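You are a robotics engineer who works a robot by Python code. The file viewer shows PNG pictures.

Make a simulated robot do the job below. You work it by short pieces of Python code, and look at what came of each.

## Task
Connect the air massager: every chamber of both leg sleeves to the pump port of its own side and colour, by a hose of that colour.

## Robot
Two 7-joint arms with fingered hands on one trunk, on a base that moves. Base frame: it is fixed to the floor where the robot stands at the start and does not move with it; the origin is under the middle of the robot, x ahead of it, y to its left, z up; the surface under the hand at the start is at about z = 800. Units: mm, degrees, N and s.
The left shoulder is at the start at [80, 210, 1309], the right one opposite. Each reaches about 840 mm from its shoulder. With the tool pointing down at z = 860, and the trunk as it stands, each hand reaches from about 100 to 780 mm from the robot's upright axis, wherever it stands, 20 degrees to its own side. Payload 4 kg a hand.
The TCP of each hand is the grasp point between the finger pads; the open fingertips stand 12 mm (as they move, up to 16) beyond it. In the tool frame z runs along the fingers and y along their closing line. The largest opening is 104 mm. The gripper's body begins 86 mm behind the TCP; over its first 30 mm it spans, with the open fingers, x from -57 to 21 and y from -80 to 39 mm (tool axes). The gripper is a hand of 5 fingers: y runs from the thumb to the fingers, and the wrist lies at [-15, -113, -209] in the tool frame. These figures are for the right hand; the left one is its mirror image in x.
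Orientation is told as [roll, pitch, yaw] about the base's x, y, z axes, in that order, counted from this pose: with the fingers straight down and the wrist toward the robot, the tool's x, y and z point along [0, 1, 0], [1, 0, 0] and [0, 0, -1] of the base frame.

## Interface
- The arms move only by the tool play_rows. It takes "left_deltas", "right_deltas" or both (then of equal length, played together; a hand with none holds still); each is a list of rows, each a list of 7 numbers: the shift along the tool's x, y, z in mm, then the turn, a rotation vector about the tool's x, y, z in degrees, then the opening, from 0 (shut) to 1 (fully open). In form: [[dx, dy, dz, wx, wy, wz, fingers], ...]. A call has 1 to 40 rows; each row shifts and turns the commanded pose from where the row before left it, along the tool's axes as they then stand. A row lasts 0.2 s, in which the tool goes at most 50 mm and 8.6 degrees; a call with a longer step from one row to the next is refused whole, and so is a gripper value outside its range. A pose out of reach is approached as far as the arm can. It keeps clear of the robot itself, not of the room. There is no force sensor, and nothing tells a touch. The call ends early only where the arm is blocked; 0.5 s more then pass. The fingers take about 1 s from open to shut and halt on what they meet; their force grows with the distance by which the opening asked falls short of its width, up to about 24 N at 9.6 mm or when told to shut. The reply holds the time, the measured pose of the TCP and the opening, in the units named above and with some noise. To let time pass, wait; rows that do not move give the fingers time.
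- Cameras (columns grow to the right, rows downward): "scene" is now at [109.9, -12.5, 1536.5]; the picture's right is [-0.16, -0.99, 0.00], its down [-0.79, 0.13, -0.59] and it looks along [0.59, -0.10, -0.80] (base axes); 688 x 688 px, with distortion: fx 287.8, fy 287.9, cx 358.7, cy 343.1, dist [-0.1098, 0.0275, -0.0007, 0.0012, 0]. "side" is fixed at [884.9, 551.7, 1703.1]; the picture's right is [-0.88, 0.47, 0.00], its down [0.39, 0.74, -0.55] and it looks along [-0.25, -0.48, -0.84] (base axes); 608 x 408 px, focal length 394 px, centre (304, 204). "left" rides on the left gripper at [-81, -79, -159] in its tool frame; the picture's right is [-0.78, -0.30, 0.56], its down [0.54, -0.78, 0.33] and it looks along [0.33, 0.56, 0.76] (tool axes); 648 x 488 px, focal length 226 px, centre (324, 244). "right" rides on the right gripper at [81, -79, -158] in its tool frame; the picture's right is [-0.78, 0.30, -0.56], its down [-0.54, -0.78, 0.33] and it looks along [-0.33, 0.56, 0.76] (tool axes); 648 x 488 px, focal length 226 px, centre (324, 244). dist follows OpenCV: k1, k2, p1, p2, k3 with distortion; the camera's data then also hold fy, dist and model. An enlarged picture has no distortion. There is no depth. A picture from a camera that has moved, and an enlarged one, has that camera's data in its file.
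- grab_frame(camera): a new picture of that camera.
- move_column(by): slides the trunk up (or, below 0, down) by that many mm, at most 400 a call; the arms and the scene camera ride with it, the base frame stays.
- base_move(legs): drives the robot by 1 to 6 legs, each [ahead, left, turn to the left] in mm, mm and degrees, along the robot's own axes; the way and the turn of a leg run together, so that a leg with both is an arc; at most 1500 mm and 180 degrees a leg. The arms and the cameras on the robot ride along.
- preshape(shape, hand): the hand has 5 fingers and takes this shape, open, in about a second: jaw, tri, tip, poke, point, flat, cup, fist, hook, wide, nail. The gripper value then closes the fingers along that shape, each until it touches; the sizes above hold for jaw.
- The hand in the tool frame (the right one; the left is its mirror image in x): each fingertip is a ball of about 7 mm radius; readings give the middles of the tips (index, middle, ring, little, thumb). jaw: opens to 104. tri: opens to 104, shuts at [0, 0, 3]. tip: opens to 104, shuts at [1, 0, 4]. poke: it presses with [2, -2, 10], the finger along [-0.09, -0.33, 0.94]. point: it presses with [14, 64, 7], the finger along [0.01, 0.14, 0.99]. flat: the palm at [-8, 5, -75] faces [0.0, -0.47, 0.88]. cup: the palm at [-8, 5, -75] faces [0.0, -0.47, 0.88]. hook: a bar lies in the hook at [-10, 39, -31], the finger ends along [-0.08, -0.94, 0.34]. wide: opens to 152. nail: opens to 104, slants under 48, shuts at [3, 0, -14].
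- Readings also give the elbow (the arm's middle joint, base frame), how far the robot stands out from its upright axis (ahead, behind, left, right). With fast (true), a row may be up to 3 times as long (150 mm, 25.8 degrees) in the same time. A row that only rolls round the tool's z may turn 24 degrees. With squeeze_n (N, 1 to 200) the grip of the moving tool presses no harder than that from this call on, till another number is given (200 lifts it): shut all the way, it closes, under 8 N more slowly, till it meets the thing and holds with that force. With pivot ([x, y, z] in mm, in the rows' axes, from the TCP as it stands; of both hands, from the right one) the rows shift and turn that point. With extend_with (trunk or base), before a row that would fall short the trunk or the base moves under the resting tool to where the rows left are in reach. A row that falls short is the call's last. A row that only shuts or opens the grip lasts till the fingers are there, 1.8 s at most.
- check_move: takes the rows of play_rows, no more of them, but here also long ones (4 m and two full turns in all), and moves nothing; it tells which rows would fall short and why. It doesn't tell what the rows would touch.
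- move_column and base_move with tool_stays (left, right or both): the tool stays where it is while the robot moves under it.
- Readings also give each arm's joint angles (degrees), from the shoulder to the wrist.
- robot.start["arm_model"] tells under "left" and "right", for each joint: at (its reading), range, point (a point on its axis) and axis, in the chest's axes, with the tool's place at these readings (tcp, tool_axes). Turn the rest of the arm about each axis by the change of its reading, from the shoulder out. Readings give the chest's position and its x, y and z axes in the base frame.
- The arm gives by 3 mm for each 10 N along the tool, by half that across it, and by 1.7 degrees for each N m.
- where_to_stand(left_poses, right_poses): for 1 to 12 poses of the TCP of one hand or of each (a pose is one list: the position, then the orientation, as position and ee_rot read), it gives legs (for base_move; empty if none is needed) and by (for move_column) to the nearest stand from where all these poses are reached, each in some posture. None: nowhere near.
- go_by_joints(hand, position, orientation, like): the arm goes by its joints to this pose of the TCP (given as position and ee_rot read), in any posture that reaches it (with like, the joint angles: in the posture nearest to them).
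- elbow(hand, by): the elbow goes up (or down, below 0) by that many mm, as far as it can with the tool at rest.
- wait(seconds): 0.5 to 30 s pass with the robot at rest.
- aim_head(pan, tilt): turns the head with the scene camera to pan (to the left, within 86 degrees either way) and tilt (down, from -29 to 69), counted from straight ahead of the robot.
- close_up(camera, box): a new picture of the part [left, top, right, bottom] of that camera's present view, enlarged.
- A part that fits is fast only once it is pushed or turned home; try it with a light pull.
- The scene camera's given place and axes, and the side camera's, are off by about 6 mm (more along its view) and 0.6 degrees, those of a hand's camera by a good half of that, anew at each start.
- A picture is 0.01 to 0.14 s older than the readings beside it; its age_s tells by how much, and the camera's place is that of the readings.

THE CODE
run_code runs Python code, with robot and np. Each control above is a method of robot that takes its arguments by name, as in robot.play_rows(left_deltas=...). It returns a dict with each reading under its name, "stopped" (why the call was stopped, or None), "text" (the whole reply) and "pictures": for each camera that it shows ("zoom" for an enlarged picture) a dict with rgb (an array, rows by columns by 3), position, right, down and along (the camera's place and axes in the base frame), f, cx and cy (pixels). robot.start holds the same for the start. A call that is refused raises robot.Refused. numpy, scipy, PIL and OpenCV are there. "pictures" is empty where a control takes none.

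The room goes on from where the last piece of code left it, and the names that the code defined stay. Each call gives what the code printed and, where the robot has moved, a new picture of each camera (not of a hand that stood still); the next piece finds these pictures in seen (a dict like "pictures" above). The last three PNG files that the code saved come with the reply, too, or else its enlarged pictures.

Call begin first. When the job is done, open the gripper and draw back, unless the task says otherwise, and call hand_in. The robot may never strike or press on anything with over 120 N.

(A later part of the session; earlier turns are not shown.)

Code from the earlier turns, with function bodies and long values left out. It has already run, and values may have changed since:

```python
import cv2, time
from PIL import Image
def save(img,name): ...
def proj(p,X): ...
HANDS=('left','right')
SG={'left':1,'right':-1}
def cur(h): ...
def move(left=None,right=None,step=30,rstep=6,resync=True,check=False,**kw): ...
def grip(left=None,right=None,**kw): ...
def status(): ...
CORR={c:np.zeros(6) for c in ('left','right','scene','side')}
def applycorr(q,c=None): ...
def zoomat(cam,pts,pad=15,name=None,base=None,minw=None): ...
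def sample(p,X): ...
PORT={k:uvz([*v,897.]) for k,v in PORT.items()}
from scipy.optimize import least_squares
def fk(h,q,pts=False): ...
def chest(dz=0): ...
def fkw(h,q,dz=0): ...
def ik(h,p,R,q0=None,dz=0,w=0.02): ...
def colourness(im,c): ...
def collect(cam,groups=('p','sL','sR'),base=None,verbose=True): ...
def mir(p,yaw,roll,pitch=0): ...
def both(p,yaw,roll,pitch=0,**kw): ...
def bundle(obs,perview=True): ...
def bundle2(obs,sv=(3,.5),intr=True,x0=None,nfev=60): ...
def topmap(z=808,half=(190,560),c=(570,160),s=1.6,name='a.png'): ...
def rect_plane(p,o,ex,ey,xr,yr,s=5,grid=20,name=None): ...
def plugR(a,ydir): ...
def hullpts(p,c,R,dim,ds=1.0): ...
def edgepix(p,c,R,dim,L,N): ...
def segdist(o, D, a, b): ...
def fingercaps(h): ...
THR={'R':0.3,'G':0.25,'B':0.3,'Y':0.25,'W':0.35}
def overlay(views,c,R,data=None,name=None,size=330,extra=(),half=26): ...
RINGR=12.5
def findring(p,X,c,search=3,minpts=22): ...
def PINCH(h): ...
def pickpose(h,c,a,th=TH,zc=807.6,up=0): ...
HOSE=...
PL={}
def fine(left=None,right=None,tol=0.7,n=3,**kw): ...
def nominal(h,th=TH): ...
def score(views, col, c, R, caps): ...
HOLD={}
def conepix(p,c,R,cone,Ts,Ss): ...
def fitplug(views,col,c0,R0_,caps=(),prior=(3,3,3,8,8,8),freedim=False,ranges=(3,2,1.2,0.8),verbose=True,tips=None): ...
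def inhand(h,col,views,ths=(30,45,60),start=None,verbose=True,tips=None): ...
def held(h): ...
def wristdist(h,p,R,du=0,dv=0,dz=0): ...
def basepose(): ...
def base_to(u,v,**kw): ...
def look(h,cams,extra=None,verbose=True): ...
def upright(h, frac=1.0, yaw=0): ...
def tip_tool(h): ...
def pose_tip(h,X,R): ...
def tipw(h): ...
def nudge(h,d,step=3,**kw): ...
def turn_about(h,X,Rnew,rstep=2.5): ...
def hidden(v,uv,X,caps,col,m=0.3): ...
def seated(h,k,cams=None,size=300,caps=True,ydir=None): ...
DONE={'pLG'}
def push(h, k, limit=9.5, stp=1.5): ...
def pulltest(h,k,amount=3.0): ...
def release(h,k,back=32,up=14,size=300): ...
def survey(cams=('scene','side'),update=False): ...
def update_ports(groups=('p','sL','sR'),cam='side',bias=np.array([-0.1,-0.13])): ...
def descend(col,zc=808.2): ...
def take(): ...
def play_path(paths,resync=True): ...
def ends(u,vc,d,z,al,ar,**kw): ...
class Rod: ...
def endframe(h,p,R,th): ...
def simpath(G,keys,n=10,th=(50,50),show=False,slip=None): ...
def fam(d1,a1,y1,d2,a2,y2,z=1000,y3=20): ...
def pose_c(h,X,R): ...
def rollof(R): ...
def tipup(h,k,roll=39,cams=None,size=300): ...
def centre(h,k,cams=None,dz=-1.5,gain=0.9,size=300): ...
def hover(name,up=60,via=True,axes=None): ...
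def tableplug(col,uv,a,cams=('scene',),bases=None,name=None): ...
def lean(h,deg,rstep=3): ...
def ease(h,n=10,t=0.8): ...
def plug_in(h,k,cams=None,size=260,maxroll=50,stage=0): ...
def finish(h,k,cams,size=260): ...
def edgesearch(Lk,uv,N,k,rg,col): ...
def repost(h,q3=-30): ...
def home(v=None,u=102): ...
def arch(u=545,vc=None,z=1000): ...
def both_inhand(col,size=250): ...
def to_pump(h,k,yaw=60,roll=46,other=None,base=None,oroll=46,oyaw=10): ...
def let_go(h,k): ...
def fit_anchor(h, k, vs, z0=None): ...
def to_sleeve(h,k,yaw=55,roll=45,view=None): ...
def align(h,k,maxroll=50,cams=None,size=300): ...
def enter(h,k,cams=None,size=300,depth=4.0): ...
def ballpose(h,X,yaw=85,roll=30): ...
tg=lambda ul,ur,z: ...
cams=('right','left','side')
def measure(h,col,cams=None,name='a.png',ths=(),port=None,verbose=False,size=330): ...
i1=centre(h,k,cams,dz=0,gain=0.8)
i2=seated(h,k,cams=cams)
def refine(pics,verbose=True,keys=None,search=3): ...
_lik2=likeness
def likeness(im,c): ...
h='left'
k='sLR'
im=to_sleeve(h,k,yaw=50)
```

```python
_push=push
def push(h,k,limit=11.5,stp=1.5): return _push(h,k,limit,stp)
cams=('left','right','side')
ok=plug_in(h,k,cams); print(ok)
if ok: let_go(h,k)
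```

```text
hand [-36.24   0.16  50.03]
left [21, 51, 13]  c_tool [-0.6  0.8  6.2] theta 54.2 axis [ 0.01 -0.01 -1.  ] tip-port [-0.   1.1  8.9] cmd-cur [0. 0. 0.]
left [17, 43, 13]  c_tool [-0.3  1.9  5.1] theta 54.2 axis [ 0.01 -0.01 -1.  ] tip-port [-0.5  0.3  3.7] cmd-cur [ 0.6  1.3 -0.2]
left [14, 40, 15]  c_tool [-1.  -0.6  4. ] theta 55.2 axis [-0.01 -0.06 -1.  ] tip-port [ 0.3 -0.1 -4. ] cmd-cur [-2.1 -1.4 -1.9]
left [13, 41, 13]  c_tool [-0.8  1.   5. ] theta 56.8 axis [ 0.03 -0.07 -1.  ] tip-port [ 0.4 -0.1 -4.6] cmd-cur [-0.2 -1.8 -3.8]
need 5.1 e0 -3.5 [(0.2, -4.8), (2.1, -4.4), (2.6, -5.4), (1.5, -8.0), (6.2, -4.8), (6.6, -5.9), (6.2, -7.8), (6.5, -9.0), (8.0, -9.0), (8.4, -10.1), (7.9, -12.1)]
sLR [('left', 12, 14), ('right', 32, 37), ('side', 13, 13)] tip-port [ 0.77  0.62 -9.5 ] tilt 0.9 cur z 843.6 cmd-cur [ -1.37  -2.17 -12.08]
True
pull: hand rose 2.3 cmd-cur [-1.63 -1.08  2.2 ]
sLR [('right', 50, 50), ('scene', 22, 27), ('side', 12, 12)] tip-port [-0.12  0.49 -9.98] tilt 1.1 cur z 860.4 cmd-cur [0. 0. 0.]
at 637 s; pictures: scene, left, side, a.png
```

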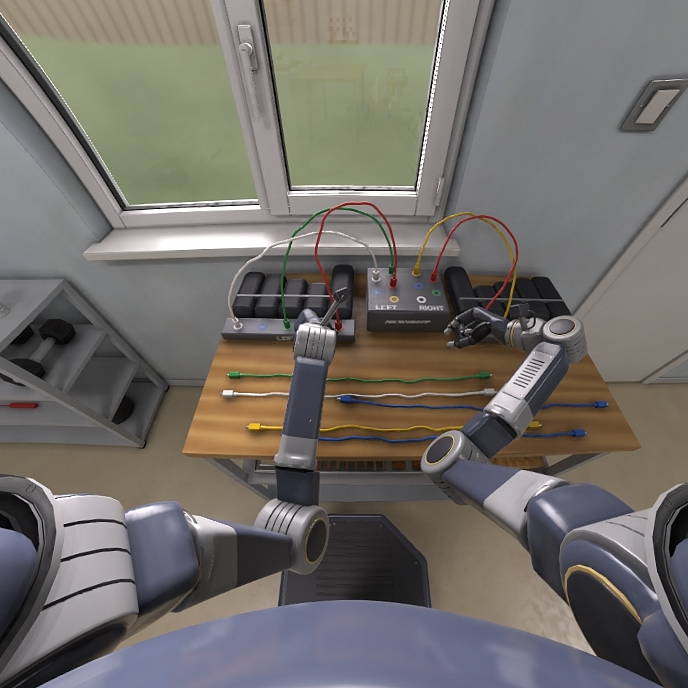

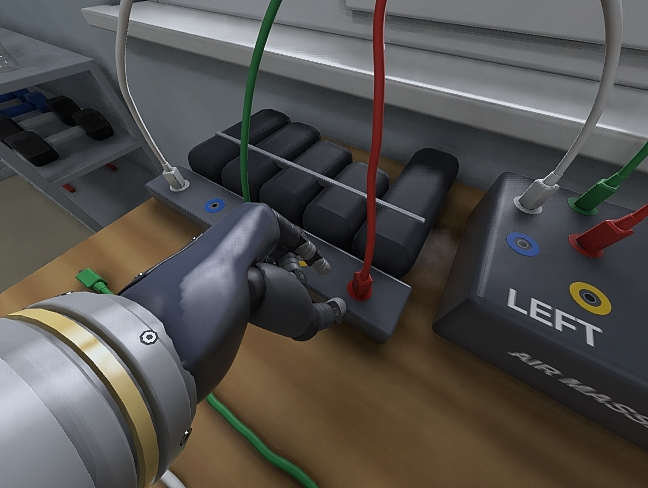

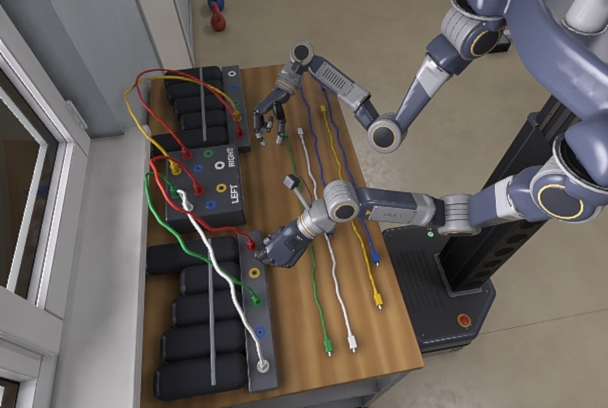

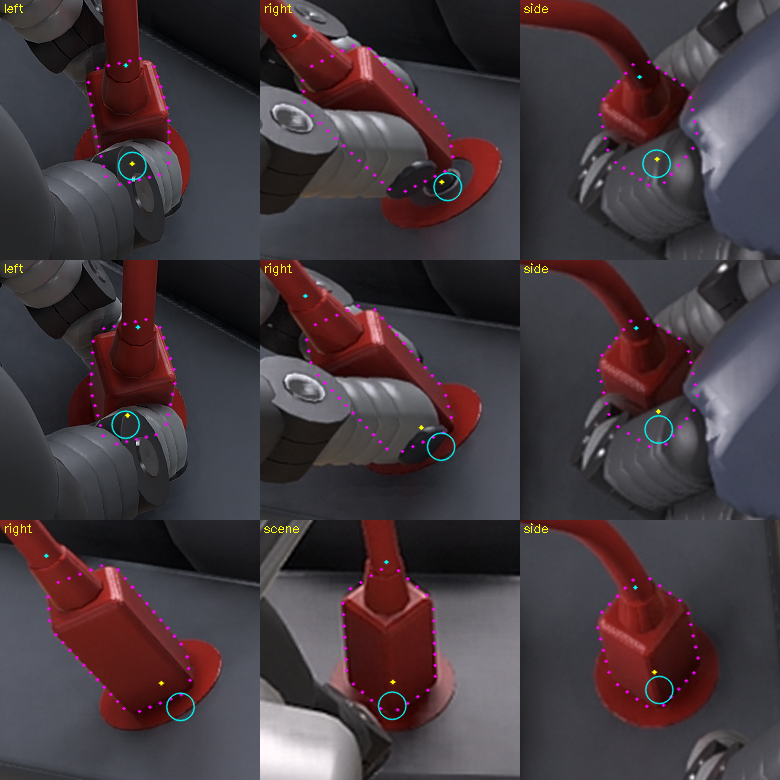

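```python
home(100,u=45)
im=hover('BB')
grip(left=0.18,right=0.18)
i1=descend('B'); i2=take(); save(cv2.resize(np.concatenate([i1,i2],0),None,fx=.6,fy=.6,interpolation=cv2.INTER_AREA),'a.png'); status()
```

```text
off target right [3.39 1.62 0.4 ] 0.4
[]
base [ 46.  106.9  -0.6]
off target left [-4.01 -0.87 -0.6 ] 0.5
[]
off target right [-3.29 -1.67  0.4 ] 0.3
[]
off target left [ 2.53 -0.95  1.81] 0.6
[]
off target right [ 3.22  1.92 -0.69] 0.6
[]
plug B [430.48 417.66 806.15] [-0.01  1.   -0.  ] [('left', 47, 47)]
plug B [ 437.92 -217.89  804.82] [ 0.02 -1.   -0.  ] [('right', 54, 55)]
plug B [430.86 419.54 806.64] [-0.03  1.    0.03] [('left', 29, 29)]
plug B [ 438.49 -217.16  806.17] [ 0.02 -1.    0.  ] [('right', 38, 38)]
off target left [ 1.89 -2.13  3.71] 0.9
[]
off target left [0.23 0.07 3.21] 0.5
[]
{'left': array([0.2, 0.1, 3.2]), 'right': array([-0.6, -1.2, -0.6])}
off target left [ 1.15  3.95 -8.6 ] 1.3
[]
left 4.0 [-1.5, 11.3, 4.4] [0.6, -11.0, 2.8]
right 7.9 [2.0, 12.0, 5.5] [0.1, -12.0, 2.8]
left [435.51 414.89 816.9 ] rpy [49.4  0.7  1.5] w 4.0 q [42.4, -20.4, -43.2, 112.0, -59.1, -57.2, -7.2] elbow [ 32.37 247.94 912.2 ]
right [ 437.18 -210.3   822.4 ] rpy [-50.3  -0.1   1.5] w 7.9 q [50.2, -24.5, -45.5, 113.0, -58.1, -48.6, -14.2] elbow [ 24.38  -8.06 920.3 ]
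chest [  48.2   105.04 1188.9 ] t 664.6
at 665 s; pictures: scene, right, left, side, a.png
```

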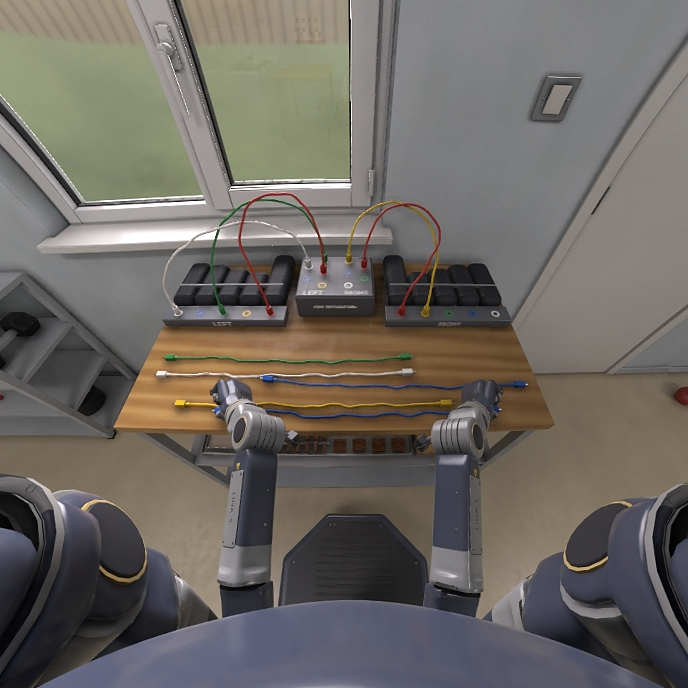

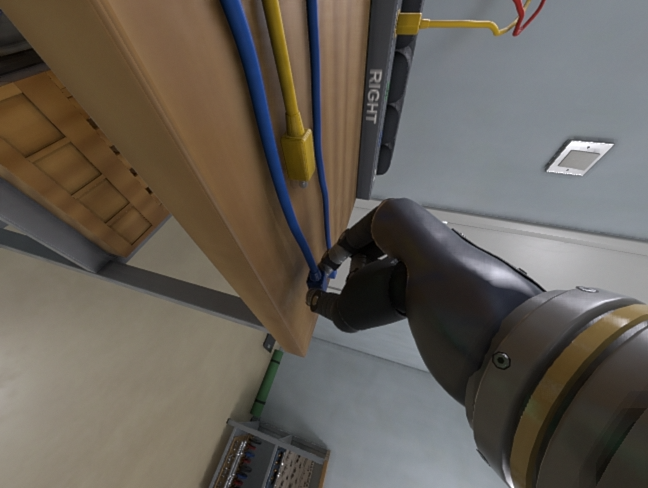

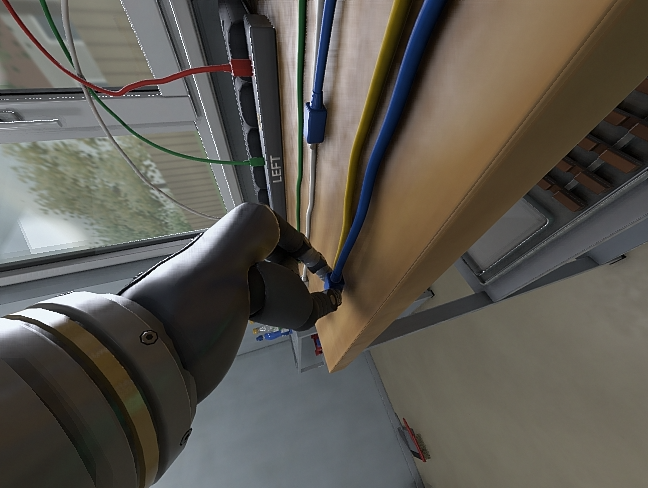

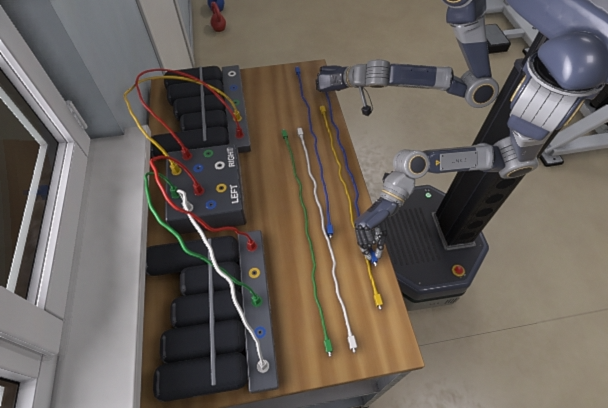

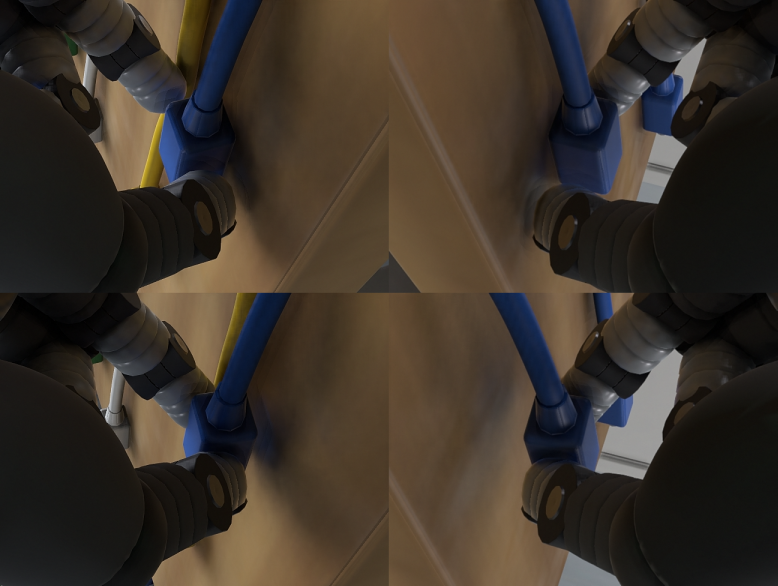

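```python
move(**{h:(np.r_[cur(h)[0][:2]+[0,-SG[h]*2],840],cur(h)[1]) for h in HANDS},step=8)
save(both_inhand('B'),'a.png')
```

```text
off target left [-1.37 -2.86  1.1 ] 0.1
[]
left [('left', 11, 12), ('scene', 10, 11), ('side', 20, 22)] c_tool [-2.86  0.2   9.27] theta 47.9 a_y -0.6 axis [-0.03  1.    0.03] tip [433.32 438.18 833.52]
right [('right', 12, 13), ('scene', 17, 18), ('side', 0, 0)] c_tool [1.75 0.01 9.87] theta 60.2 a_y 2.0 axis [ 0.06 -0.98 -0.17] tip [ 439.55 -237.24  828.79]
at 666 s; pictures: scene, right, left, side, a.png
```

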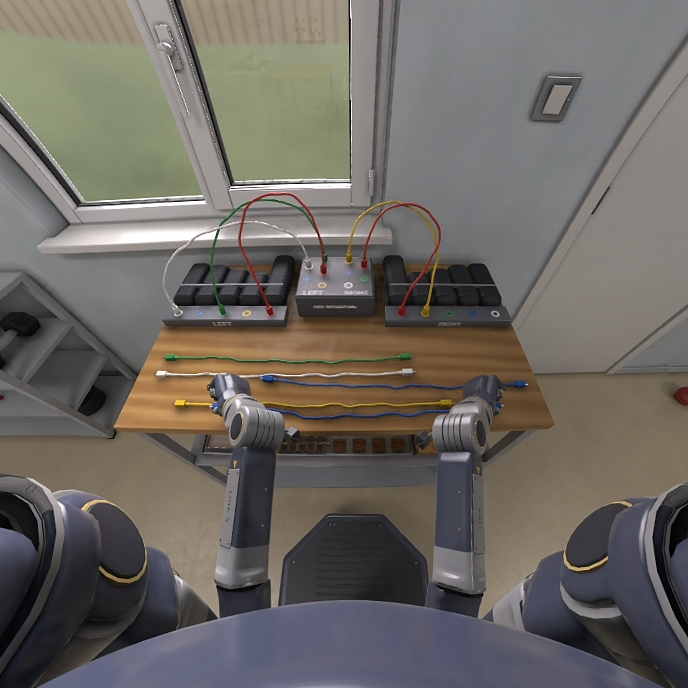

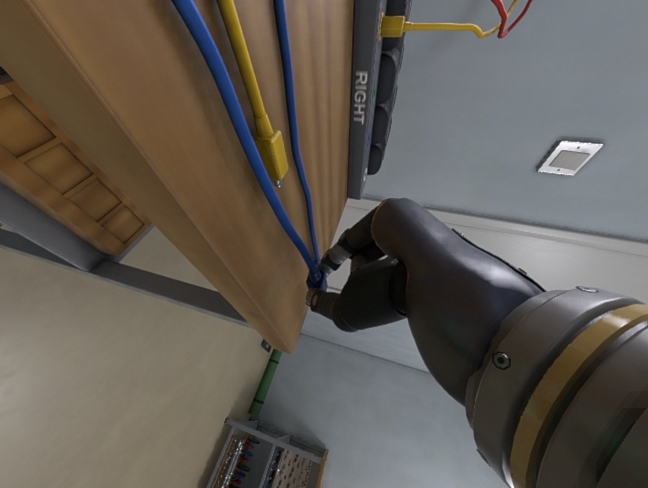

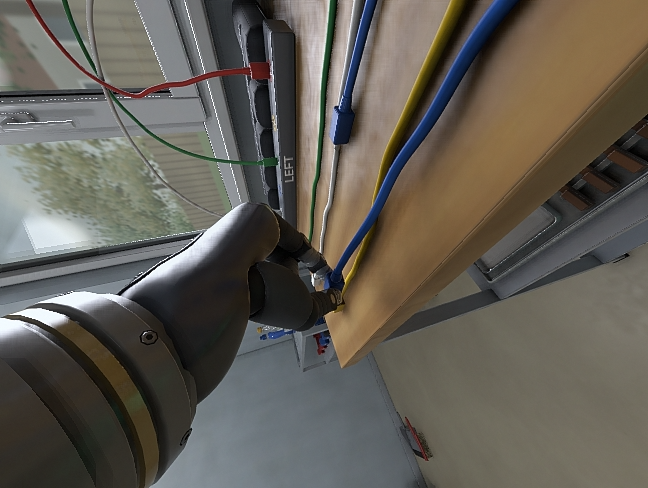

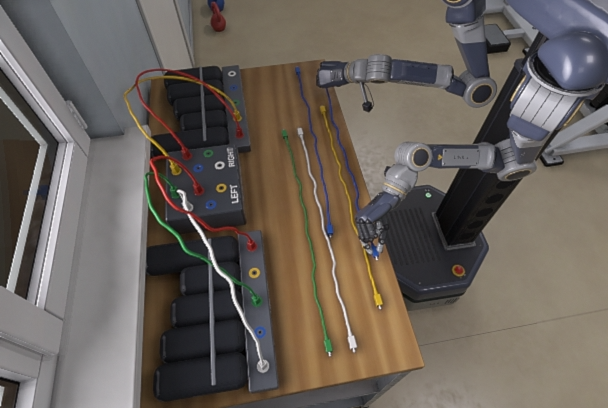

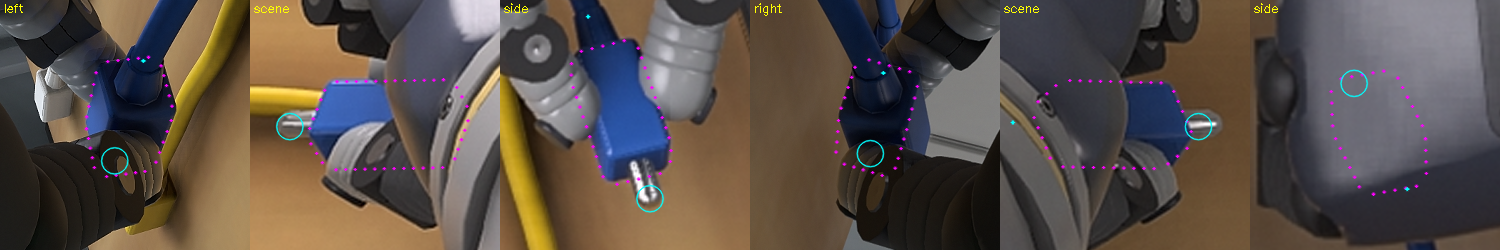

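```python
_lik3=likeness
def likeness(im,c):
    if c=='B':
        im=im.astype(float); return np.minimum((im[...,2]-0.7*im[...,0]-0.6*im[...,1])/(im.mean(-1)+8),0.55)
    return _lik3(im,c)
THR['B']=0.2
h='left'
move(left=pose_c(h,(420,412,830),cur(h)[1]),step=6); move(left=pose_c(h,(420,412,806.8),cur(h)[1]),step=4)
grip(left=0.2); move(left=(cur(h)[0]+[0,0,22],cur(h)[1]),step=6); grip(left=0.19)
c,R,vs=tableplug('B',(420,412),[0,1,0],cams=('left',)); PL[h]=(c,R)
fine(left=pickpose(h,c,R[:,0],zc=808.2,up=12),step=5,n=2)
print(fine(left=pickpose(h,c,R[:,0],zc=808.2),step=4,n=2,tol=1.0))
grip(left=0,squeeze_n=6); move(left=(cur(h)[0]+[0,-2,14],cur(h)[1]),step=4); grip(left=0,squeeze_n=200); move(left=(np.r_[cur(h)[0][:2],840],cur(h)[1]),step=6)
HOLD.clear(); save(both_inhand('B'),'a.png')
```

```text
plug B [421.87 418.38 806.24] [0.12 0.99 0.01] [('left', 42, 42)]
{'left': array([ 0.1, -0.9,  0.3])}
left [('left', 10, 19), ('scene', 17, 18), ('side', 40, 52)] c_tool [ 2.18 -0.27  6.87] theta 46.5 a_y -0.5 axis [0.1  0.99 0.06] tip [424.49 439.13 836.63]
right [('right', 16, 17), ('scene', 25, 25), ('side', 0, 0)] c_tool [ 0.6  -2.69  5.66] theta 46.9 a_y 2.4 axis [ 0.07 -1.    0.06] tip [ 436.73 -235.06  837.48]
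at 679 s; pictures: scene, left, side, a.png
```

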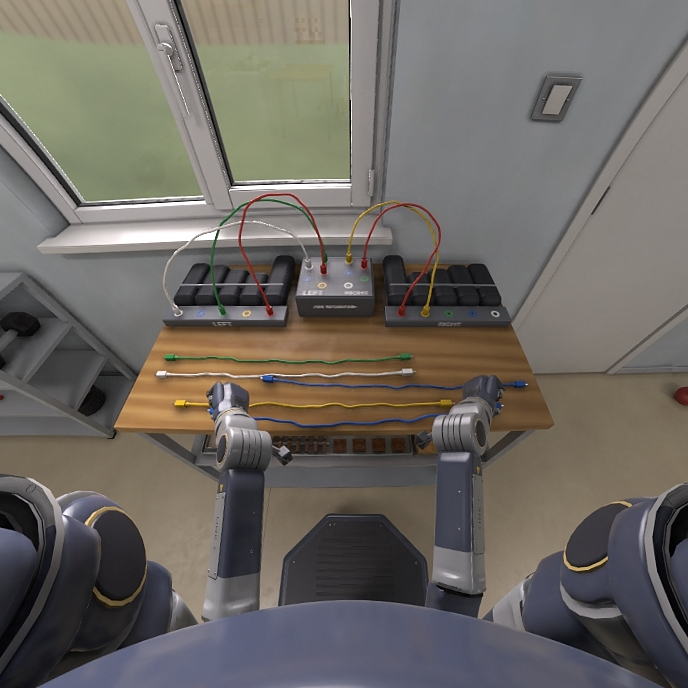

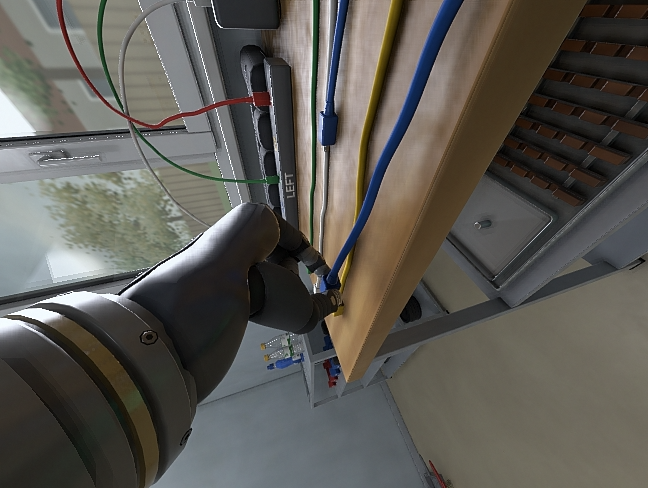

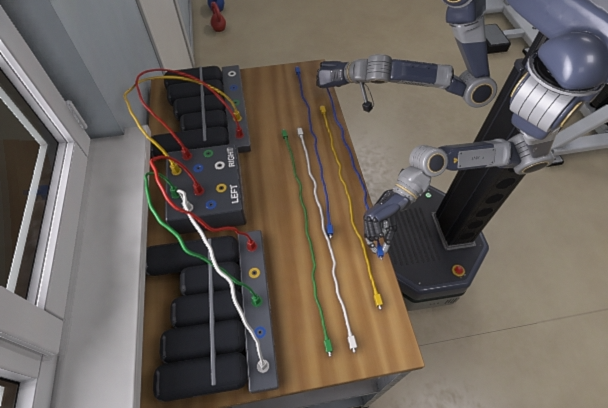

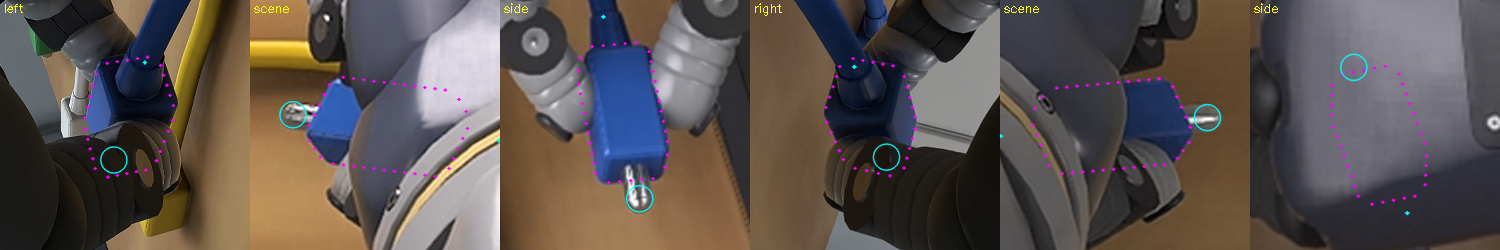

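```python
status()
print(DONE, HOSE)
```

```text
left [421.65 409.65 838.  ] rpy [49.9  0.2 -6.4] w 10.1 q [32.0, -25.7, -31.8, 120.1, -52.4, -51.1, -16.4] elbow [ -3.4  247.35 924.9 ]
right [ 437.74 -208.12  840.2 ] rpy [-50.3  -0.1   1.5] w 7.3 q [50.1, -23.4, -47.7, 115.7, -57.0, -52.4, -16.3] elbow [ 29.53 -13.85 918.6 ]
chest [  48.11  105.   1189.2 ] t 679.1
{'sRR', 'pLG', 'pLR', 'pRY', 'sLW', 'sLG', 'sRY', 'pRR', 'sLR', 'pLW'} {'RA': ((628, 609), (626, -21)), 'YA': ((638, 413), (645, -222)), 'RB': ((611, 528), (619, -110)), 'GA': ((588, 609), (597, -30)), 'GB': ((558, 527), (566, -112)), 'WA': ((534, 610), (545, -30)), 'BA': ((525, 323), (509, -315)), 'WB': ((474, 398), (563, -234)), 'YB': ((452, 527), (460, -113)), 'BB': ((429, 419), (437, -220))}
at 679 s; pictures: none, as the robot has not moved
```

```python
print(arch(u=500)); status(); both_inhand('B')
```

```text
True
left [ 500.51  258.2  1001.4 ] rpy [-48.9   0.3  20.1] w 9.5 q [-34.6, 17.6, 57.1, 128.3, 27.3, -95.7, 24.6] elbow [182.91 254.16 902.3 ]
right [498.89 -45.88 999.8 ] rpy [ 49.2   0.1 -20. ] w 7.8 q [-34.3, 16.1, 54.8, 128.2, 28.1, -94.0, 26.0] elbow [175.38 -50.79 897.8 ]
chest [  47.54  105.77 1188.2 ] t 687.0
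left [('left', 15, 17), ('scene', 22, 23), ('side', 13, 13)] c_tool [0.66 1.29 6.62] theta 47.8 a_y -3.6 axis [-0.02 -0.13 -0.99] tip [502.71 251.29 973.75]
right [('right', 14, 16), ('scene', 21, 23), ('side', 54, 55)] c_tool [-0.06  0.51  3.9 ] theta 46.4 a_y -0.0 axis [ 0.03  0.09 -1.  ] tip [501.08 -41.19 974.31]
at 687 s; pictures: scene, right, left, side, 2067_zoom.png, 2069_zoom.png, 2070_zoom.png
```

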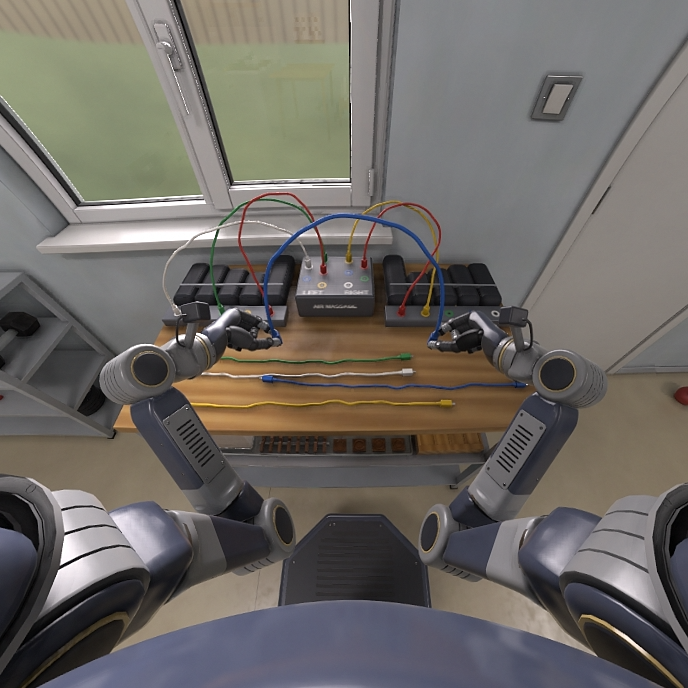

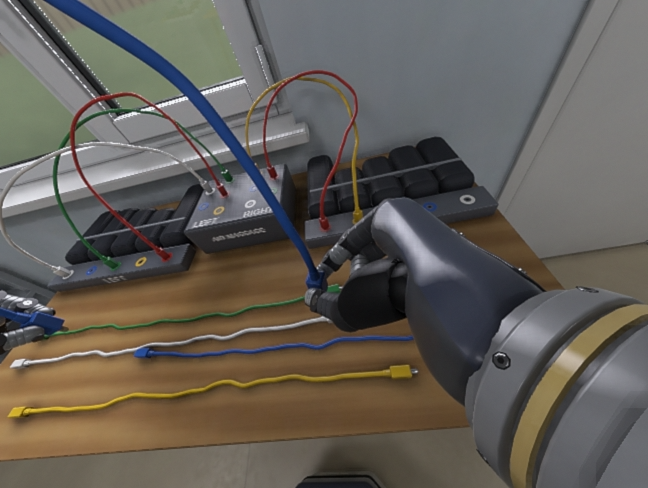

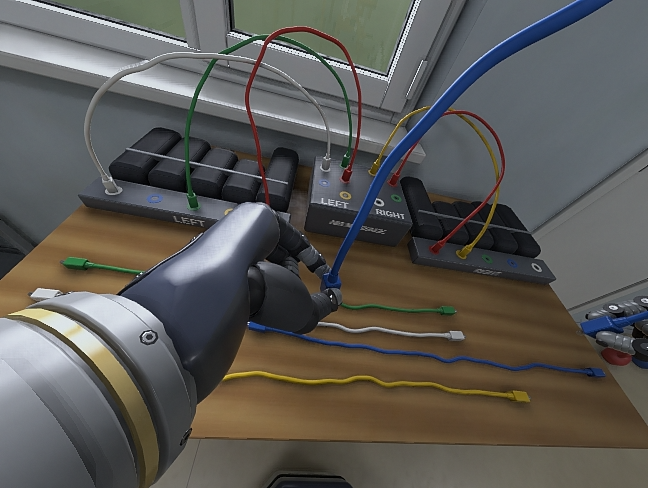

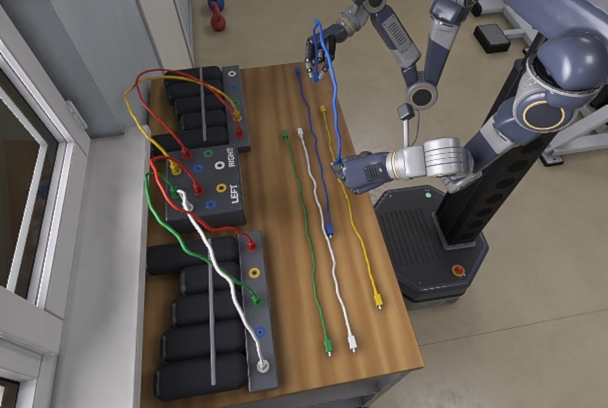

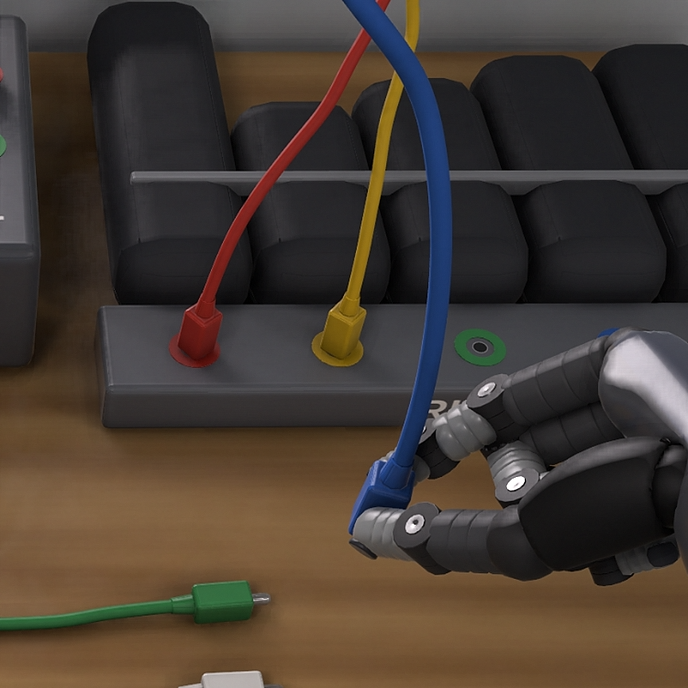

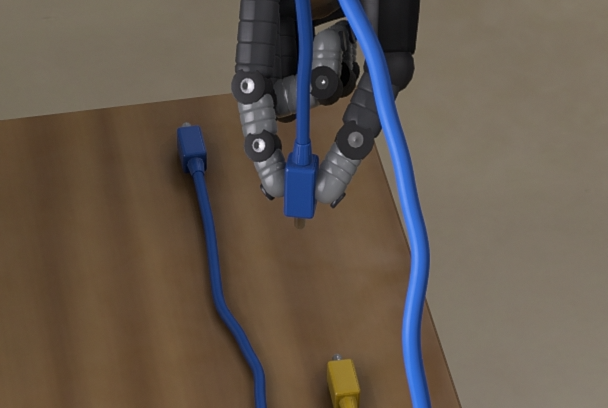

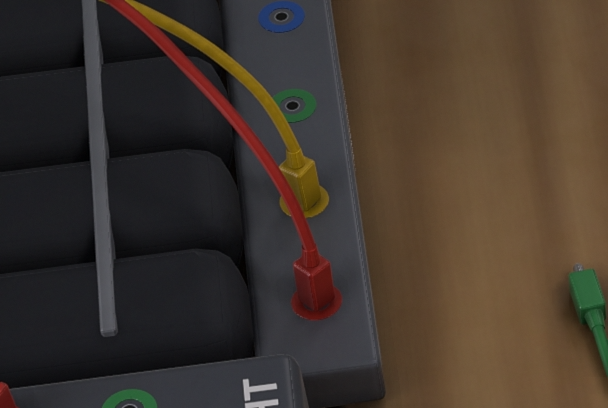

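```python
h='left';k='pRB'
im=to_pump(h,k,other=[660,-110,940]); save(im,'a.png'); status()
```

```text
base [103.4  20.3  -0.3]
p 8 shift [-0.05  0.03  0.01] res 0.05
off target left [-3.02 -0.66 -1.3 ] 0.3
[]
off target left [ 4.24 -0.62  0.17] 0.4
[]
left [20, 30, 0, 7]  c_tool [0.1 0.4 5.9] theta 48.6 axis [ 0.04 -0.1  -0.99] tip-port [-3.1 -4.8 43.2] cmd-cur [0. 0. 0.]
left [835.31 124.83 954.9 ] rpy [-46.3   0.2  60. ] w 9.1 q [-37.3, 51.2, 41.5, 67.0, -47.2, -52.2, 76.9] elbow [352.39  83.69 989.9 ]
right [ 661.9  -110.05  940.7 ] rpy [ 46.1   0.1 -10.2] w 7.8 q [-25.8, 29.4, 47.2, 99.1, 24.0, -85.5, 7.8] elbow [ 299.34 -113.56  920.3 ]
chest [ 107.57   23.28 1188.1 ] t 694.0
at 694 s; pictures: scene, right, left, side, a.png
```

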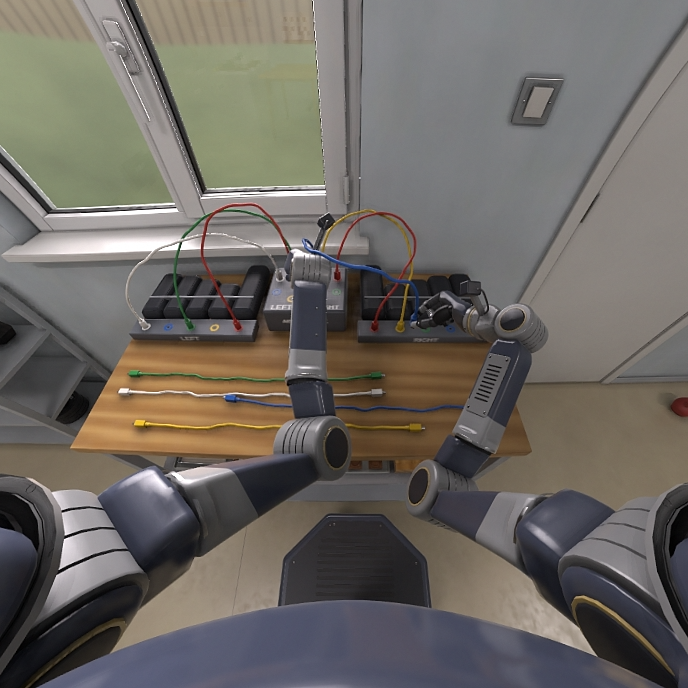

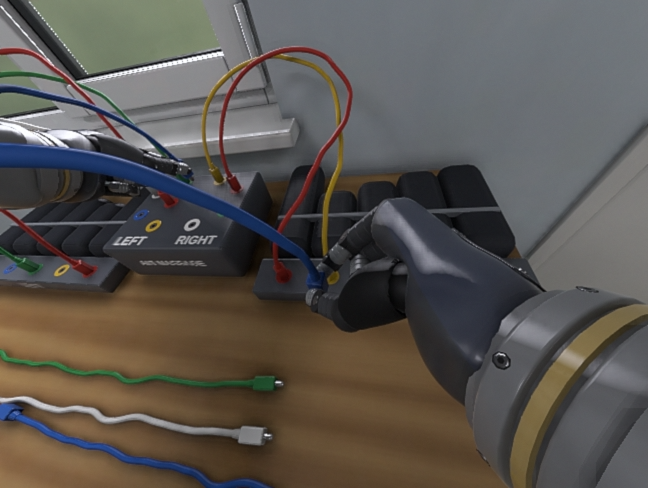

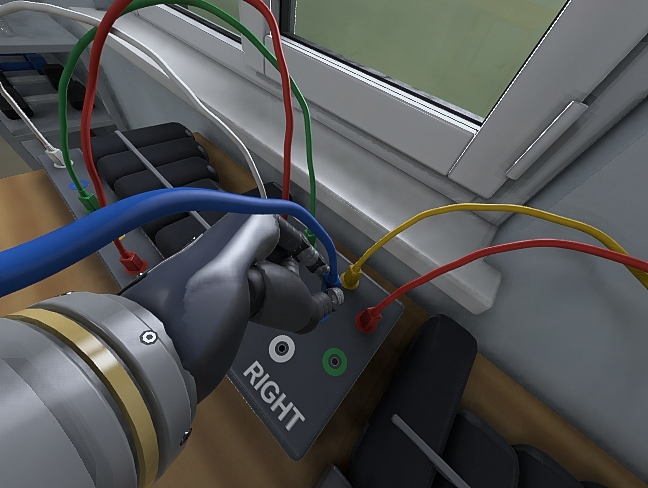

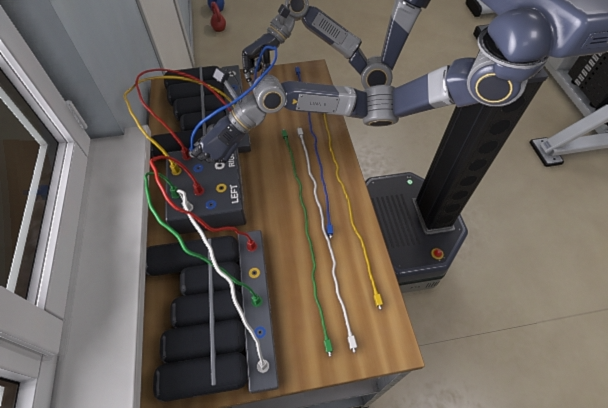

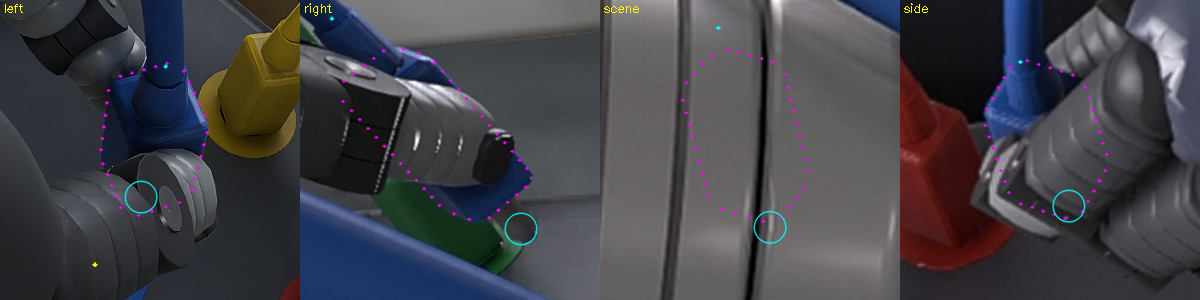

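```python
ok=plug_in(h,k,('left','right','side')); print(ok)
```

```text
hand [-41.42  -3.88  59.84]
off target left [-0.42  2.92  1.78] 0.5
[]
left [20, 29, 7]  c_tool [ 1.1 -1.   7.7] theta 48.9 axis [ 0.01  0.02 -1.  ] tip-port [-0.5  2.1  8.5] cmd-cur [0. 0. 0.]
left [17, 15, 11]  c_tool [1.8 0.3 7.5] theta 48.9 axis [ 0.09  0.16 -0.98] tip-port [0.1 4.9 3.8] cmd-cur [ 1.7  0.4 -0.7]
left [15, 12, 13]  c_tool [0.8 0.7 7. ] theta 49.8 axis [ 0.1   0.14 -0.99] tip-port [1.3 1.5 3.7] cmd-cur [ 1.2  0.8 -0.6]
left [16, 23, 9]  c_tool [-0.6  0.8  7.8] theta 52.0 axis [ 0.09  0.04 -1.  ] tip-port [ 2.  -2.   2.3] cmd-cur [ 0.9  0.4 -0.1]
left [18, 27, 12]  c_tool [-1.9 -1.7  6.9] theta 51.7 axis [ 0.03 -0.04 -1.  ] tip-port [-1.3 -4.1  2.3] cmd-cur [ 0.9 -0.7  1.2]
left [19, 31, 13]  c_tool [-1.4 -0.3  7.8] theta 51.1 axis [ 0.03 -0.03 -1.  ] tip-port [-1.4 -1.7  2.8] cmd-cur [ 2.6  0.7 -0.2]
not aligned
False
at 701 s; pictures: scene, left, side, a.png
```

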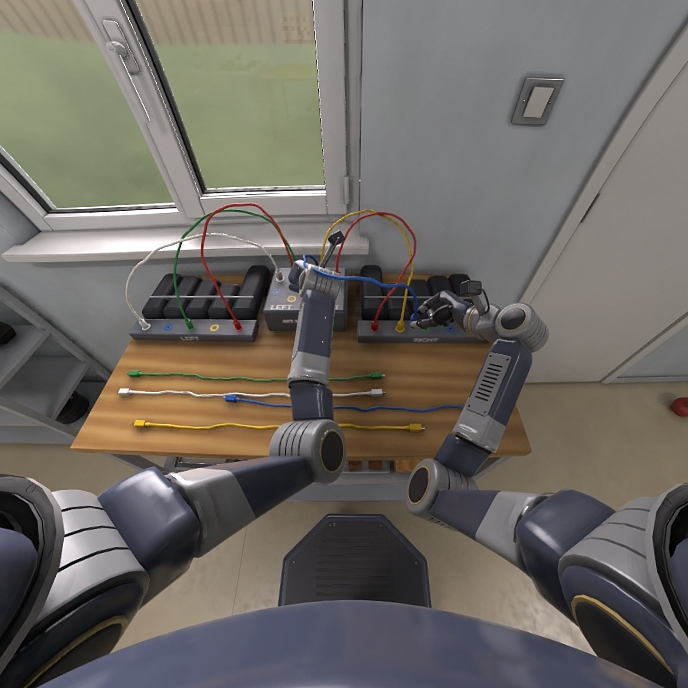

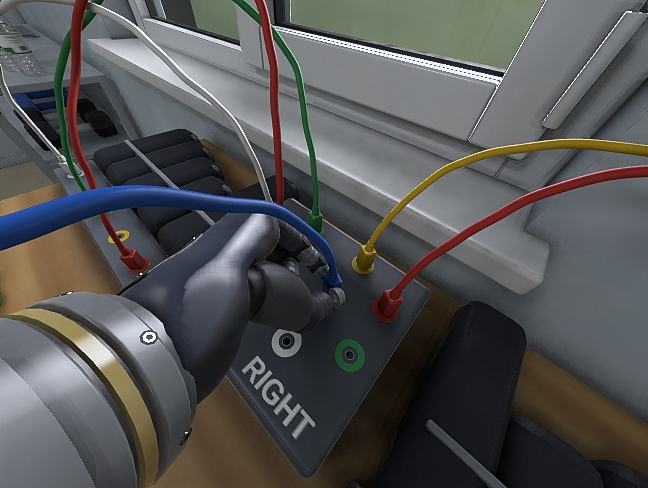

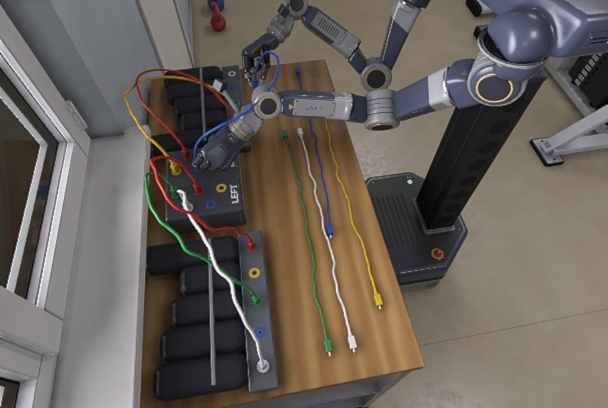

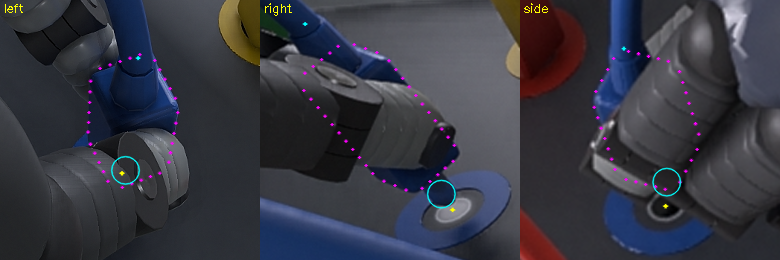

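```python
status()
```

```text
left [835.55 127.33 915.5 ] rpy [-41.1  -3.9  60.2] w 9.3 q [-36.2, 49.4, 39.4, 60.9, -54.0, -50.0, 81.8] elbow [349.32  92.16 980.1 ]
right [ 661.84 -110.49  941.  ] rpy [46.   0.1 -9.7] w 8.5 q [-25.3, 29.7, 47.1, 98.8, 24.2, -86.0, 7.3] elbow [ 300.76 -118.56  923.5 ]
chest [ 107.48   23.25 1188.1 ] t 701.2
at 701 s; pictures: none, as the robot has not moved
```

```python
z1=zoomat('right',PORT[k]+[0,0,10],pad=10,minw=60,name='z1.png'); z2=zoomat('side',PORT[k]+[0,0,10],pad=10,minw=50,name='z2.png')
im=measure(h,'B',port=k,cams=('left','right','side'),size=400)
```

```text
left [19, 32, 13]  c_tool [-1.3 -0.2  7.9] theta 51.2 axis [ 0.03 -0.02 -1.  ] tip-port [-1.3 -1.5  2.7] cmd-cur [ 2.6  0.7 -0.2]
at 701 s; pictures: z1.png, z2.png, a.png
```

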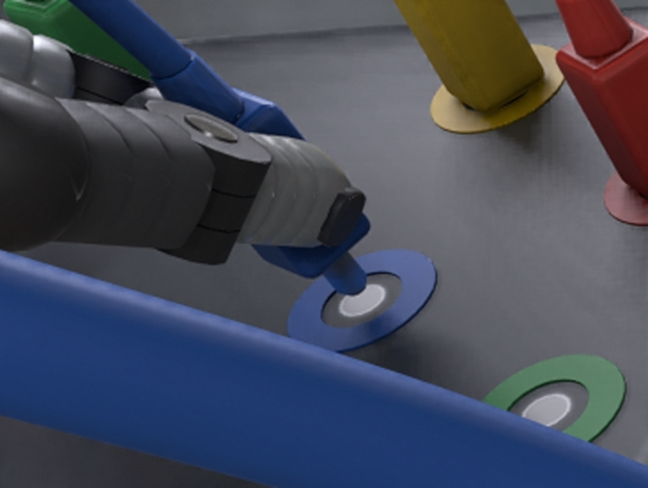

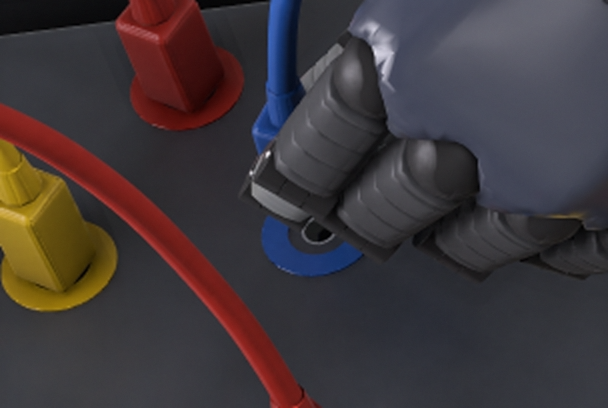

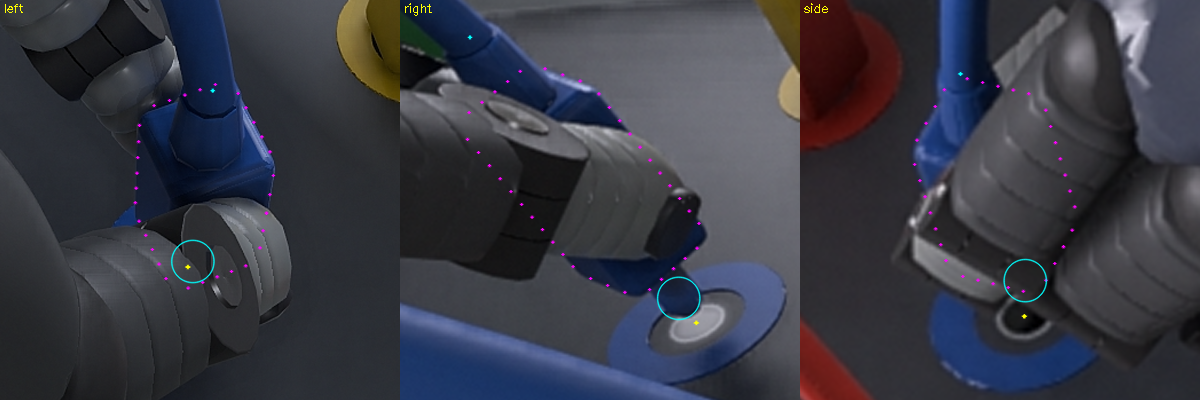

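```python
ok=plug_in(h,k,('left','right','side'),stage=1); print(ok)
```

```text
anchored [('left', 13, 15), ('right', 17, 20), ('side', 14, 14)] tip-port [ 0.31  0.04 -3.19] axis [ 0.11  0.01 -0.99]
left [13, 16, 14] (anchored) c_tool [-2.3  0.4  6.4] theta 53.5 axis [ 0.11  0.01 -0.99] tip-port [ 0.3  0.  -3.2] cmd-cur [ 3.3  1.1 -3.5]
left [16, 18, 12]  c_tool [ 0.7 -0.8  6.6] theta 50.7 axis [ 0.06  0.03 -1.  ] tip-port [ 0.3  0.2 -4.5] cmd-cur [ 2.2  1.8 -4.4]
need 4.6 e0 -3.6 [(0.4, -4.7), (-0.4, -7.0), (0.8, -7.3), (1.3, -8.3), (4.1, -7.0), (4.8, -7.8), (5.0, -9.1), (6.4, -9.2), (6.5, -10.6), (6.7, -11.9)]
pRB [('left', 13, 16), ('right', 17, 18), ('side', 13, 13)] tip-port [ 0.34  0.35 -9.75] tilt 0.6 cur z 901.1 cmd-cur [  2.22   3.35 -11.9 ]
True
at 711 s; pictures: scene, left, side, a.png
```

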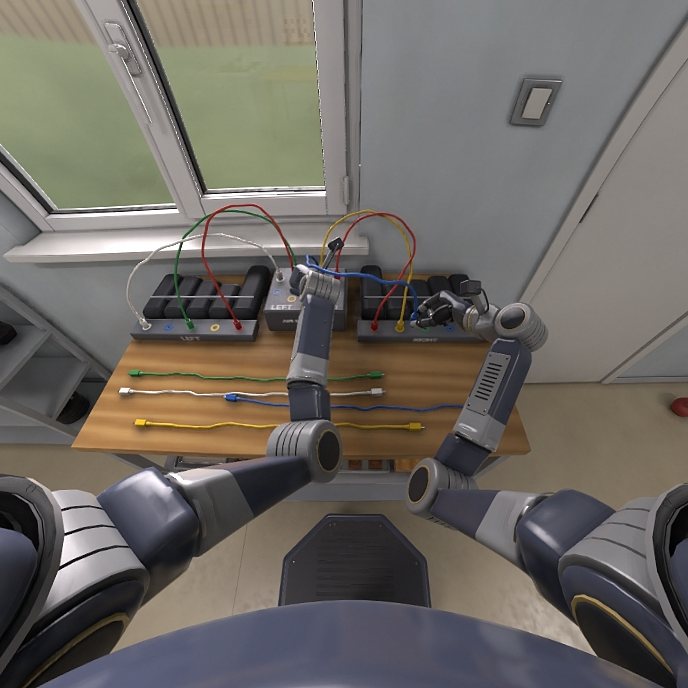

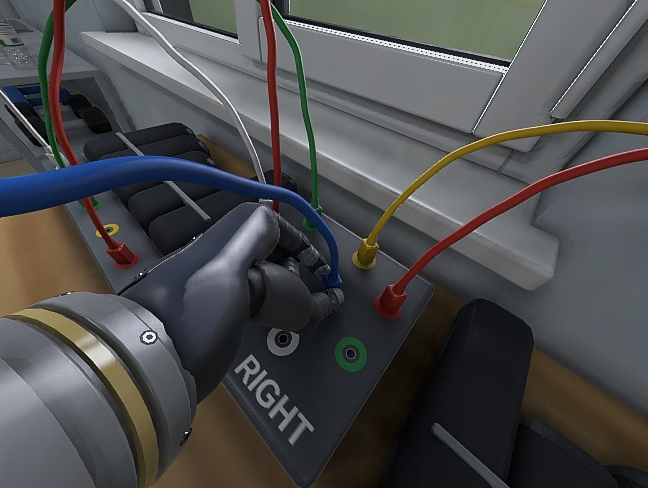

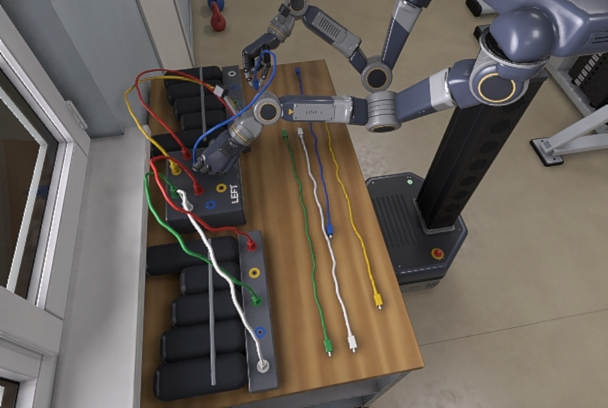

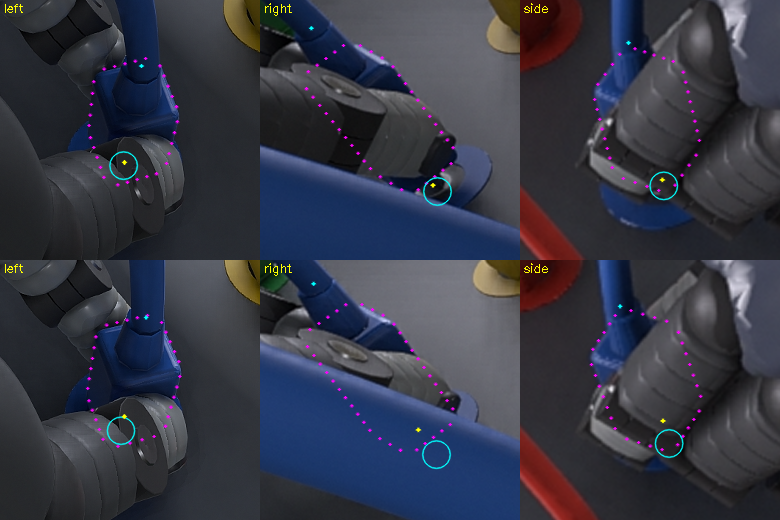

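```python
let_go(h,k); a=np.array(Image.open('a.png')); save(a,'b.png')
h='right';k='sRB'
im=to_sleeve(h,k,yaw=50); save(im,'a.png'); status()
```

```text
pull: hand rose 2.7 cmd-cur [1.93 1.73 1.8 ]
pRB [('right', 43, 49), ('scene', 7, 7), ('side', 29, 30)] tip-port [  0.42   0.59 -10.21] tilt 3.3 cur z 917.8 cmd-cur [0. 0. 0.]
off target left [ 1.74  0.17 -2.8 ] 0.3
[]
sR 3 shift [0.01 0.   0.  ] res 0.06
right [24, 42, 15, 46]  c_tool [-0.9  1.5  4.8] theta 44.8 axis [ 0.02 -0.02 -1.  ] tip-port [-3.6 -0.4 31.5] cmd-cur [0. 0. 0.]
left [644.01  32.4  901.1 ] rpy [-44.8   0.1   0.1] w 25.5 q [-38.6, 24.0, 41.2, 94.6, 24.0, -73.6, 11.5] elbow [258.11 153.79 910.9 ]
right [ 726.15 -236.59  887.6 ] rpy [ 45.1   0.  -50.1] w 6.6 q [-29.9, 27.8, 54.7, 92.1, -1.5, -55.9, 33.3] elbow [ 286.33 -107.48  917.9 ]
chest [ 106.84   22.94 1188.  ] t 727.1
at 727 s; pictures: scene, right, left, side, b.png, a.png
```

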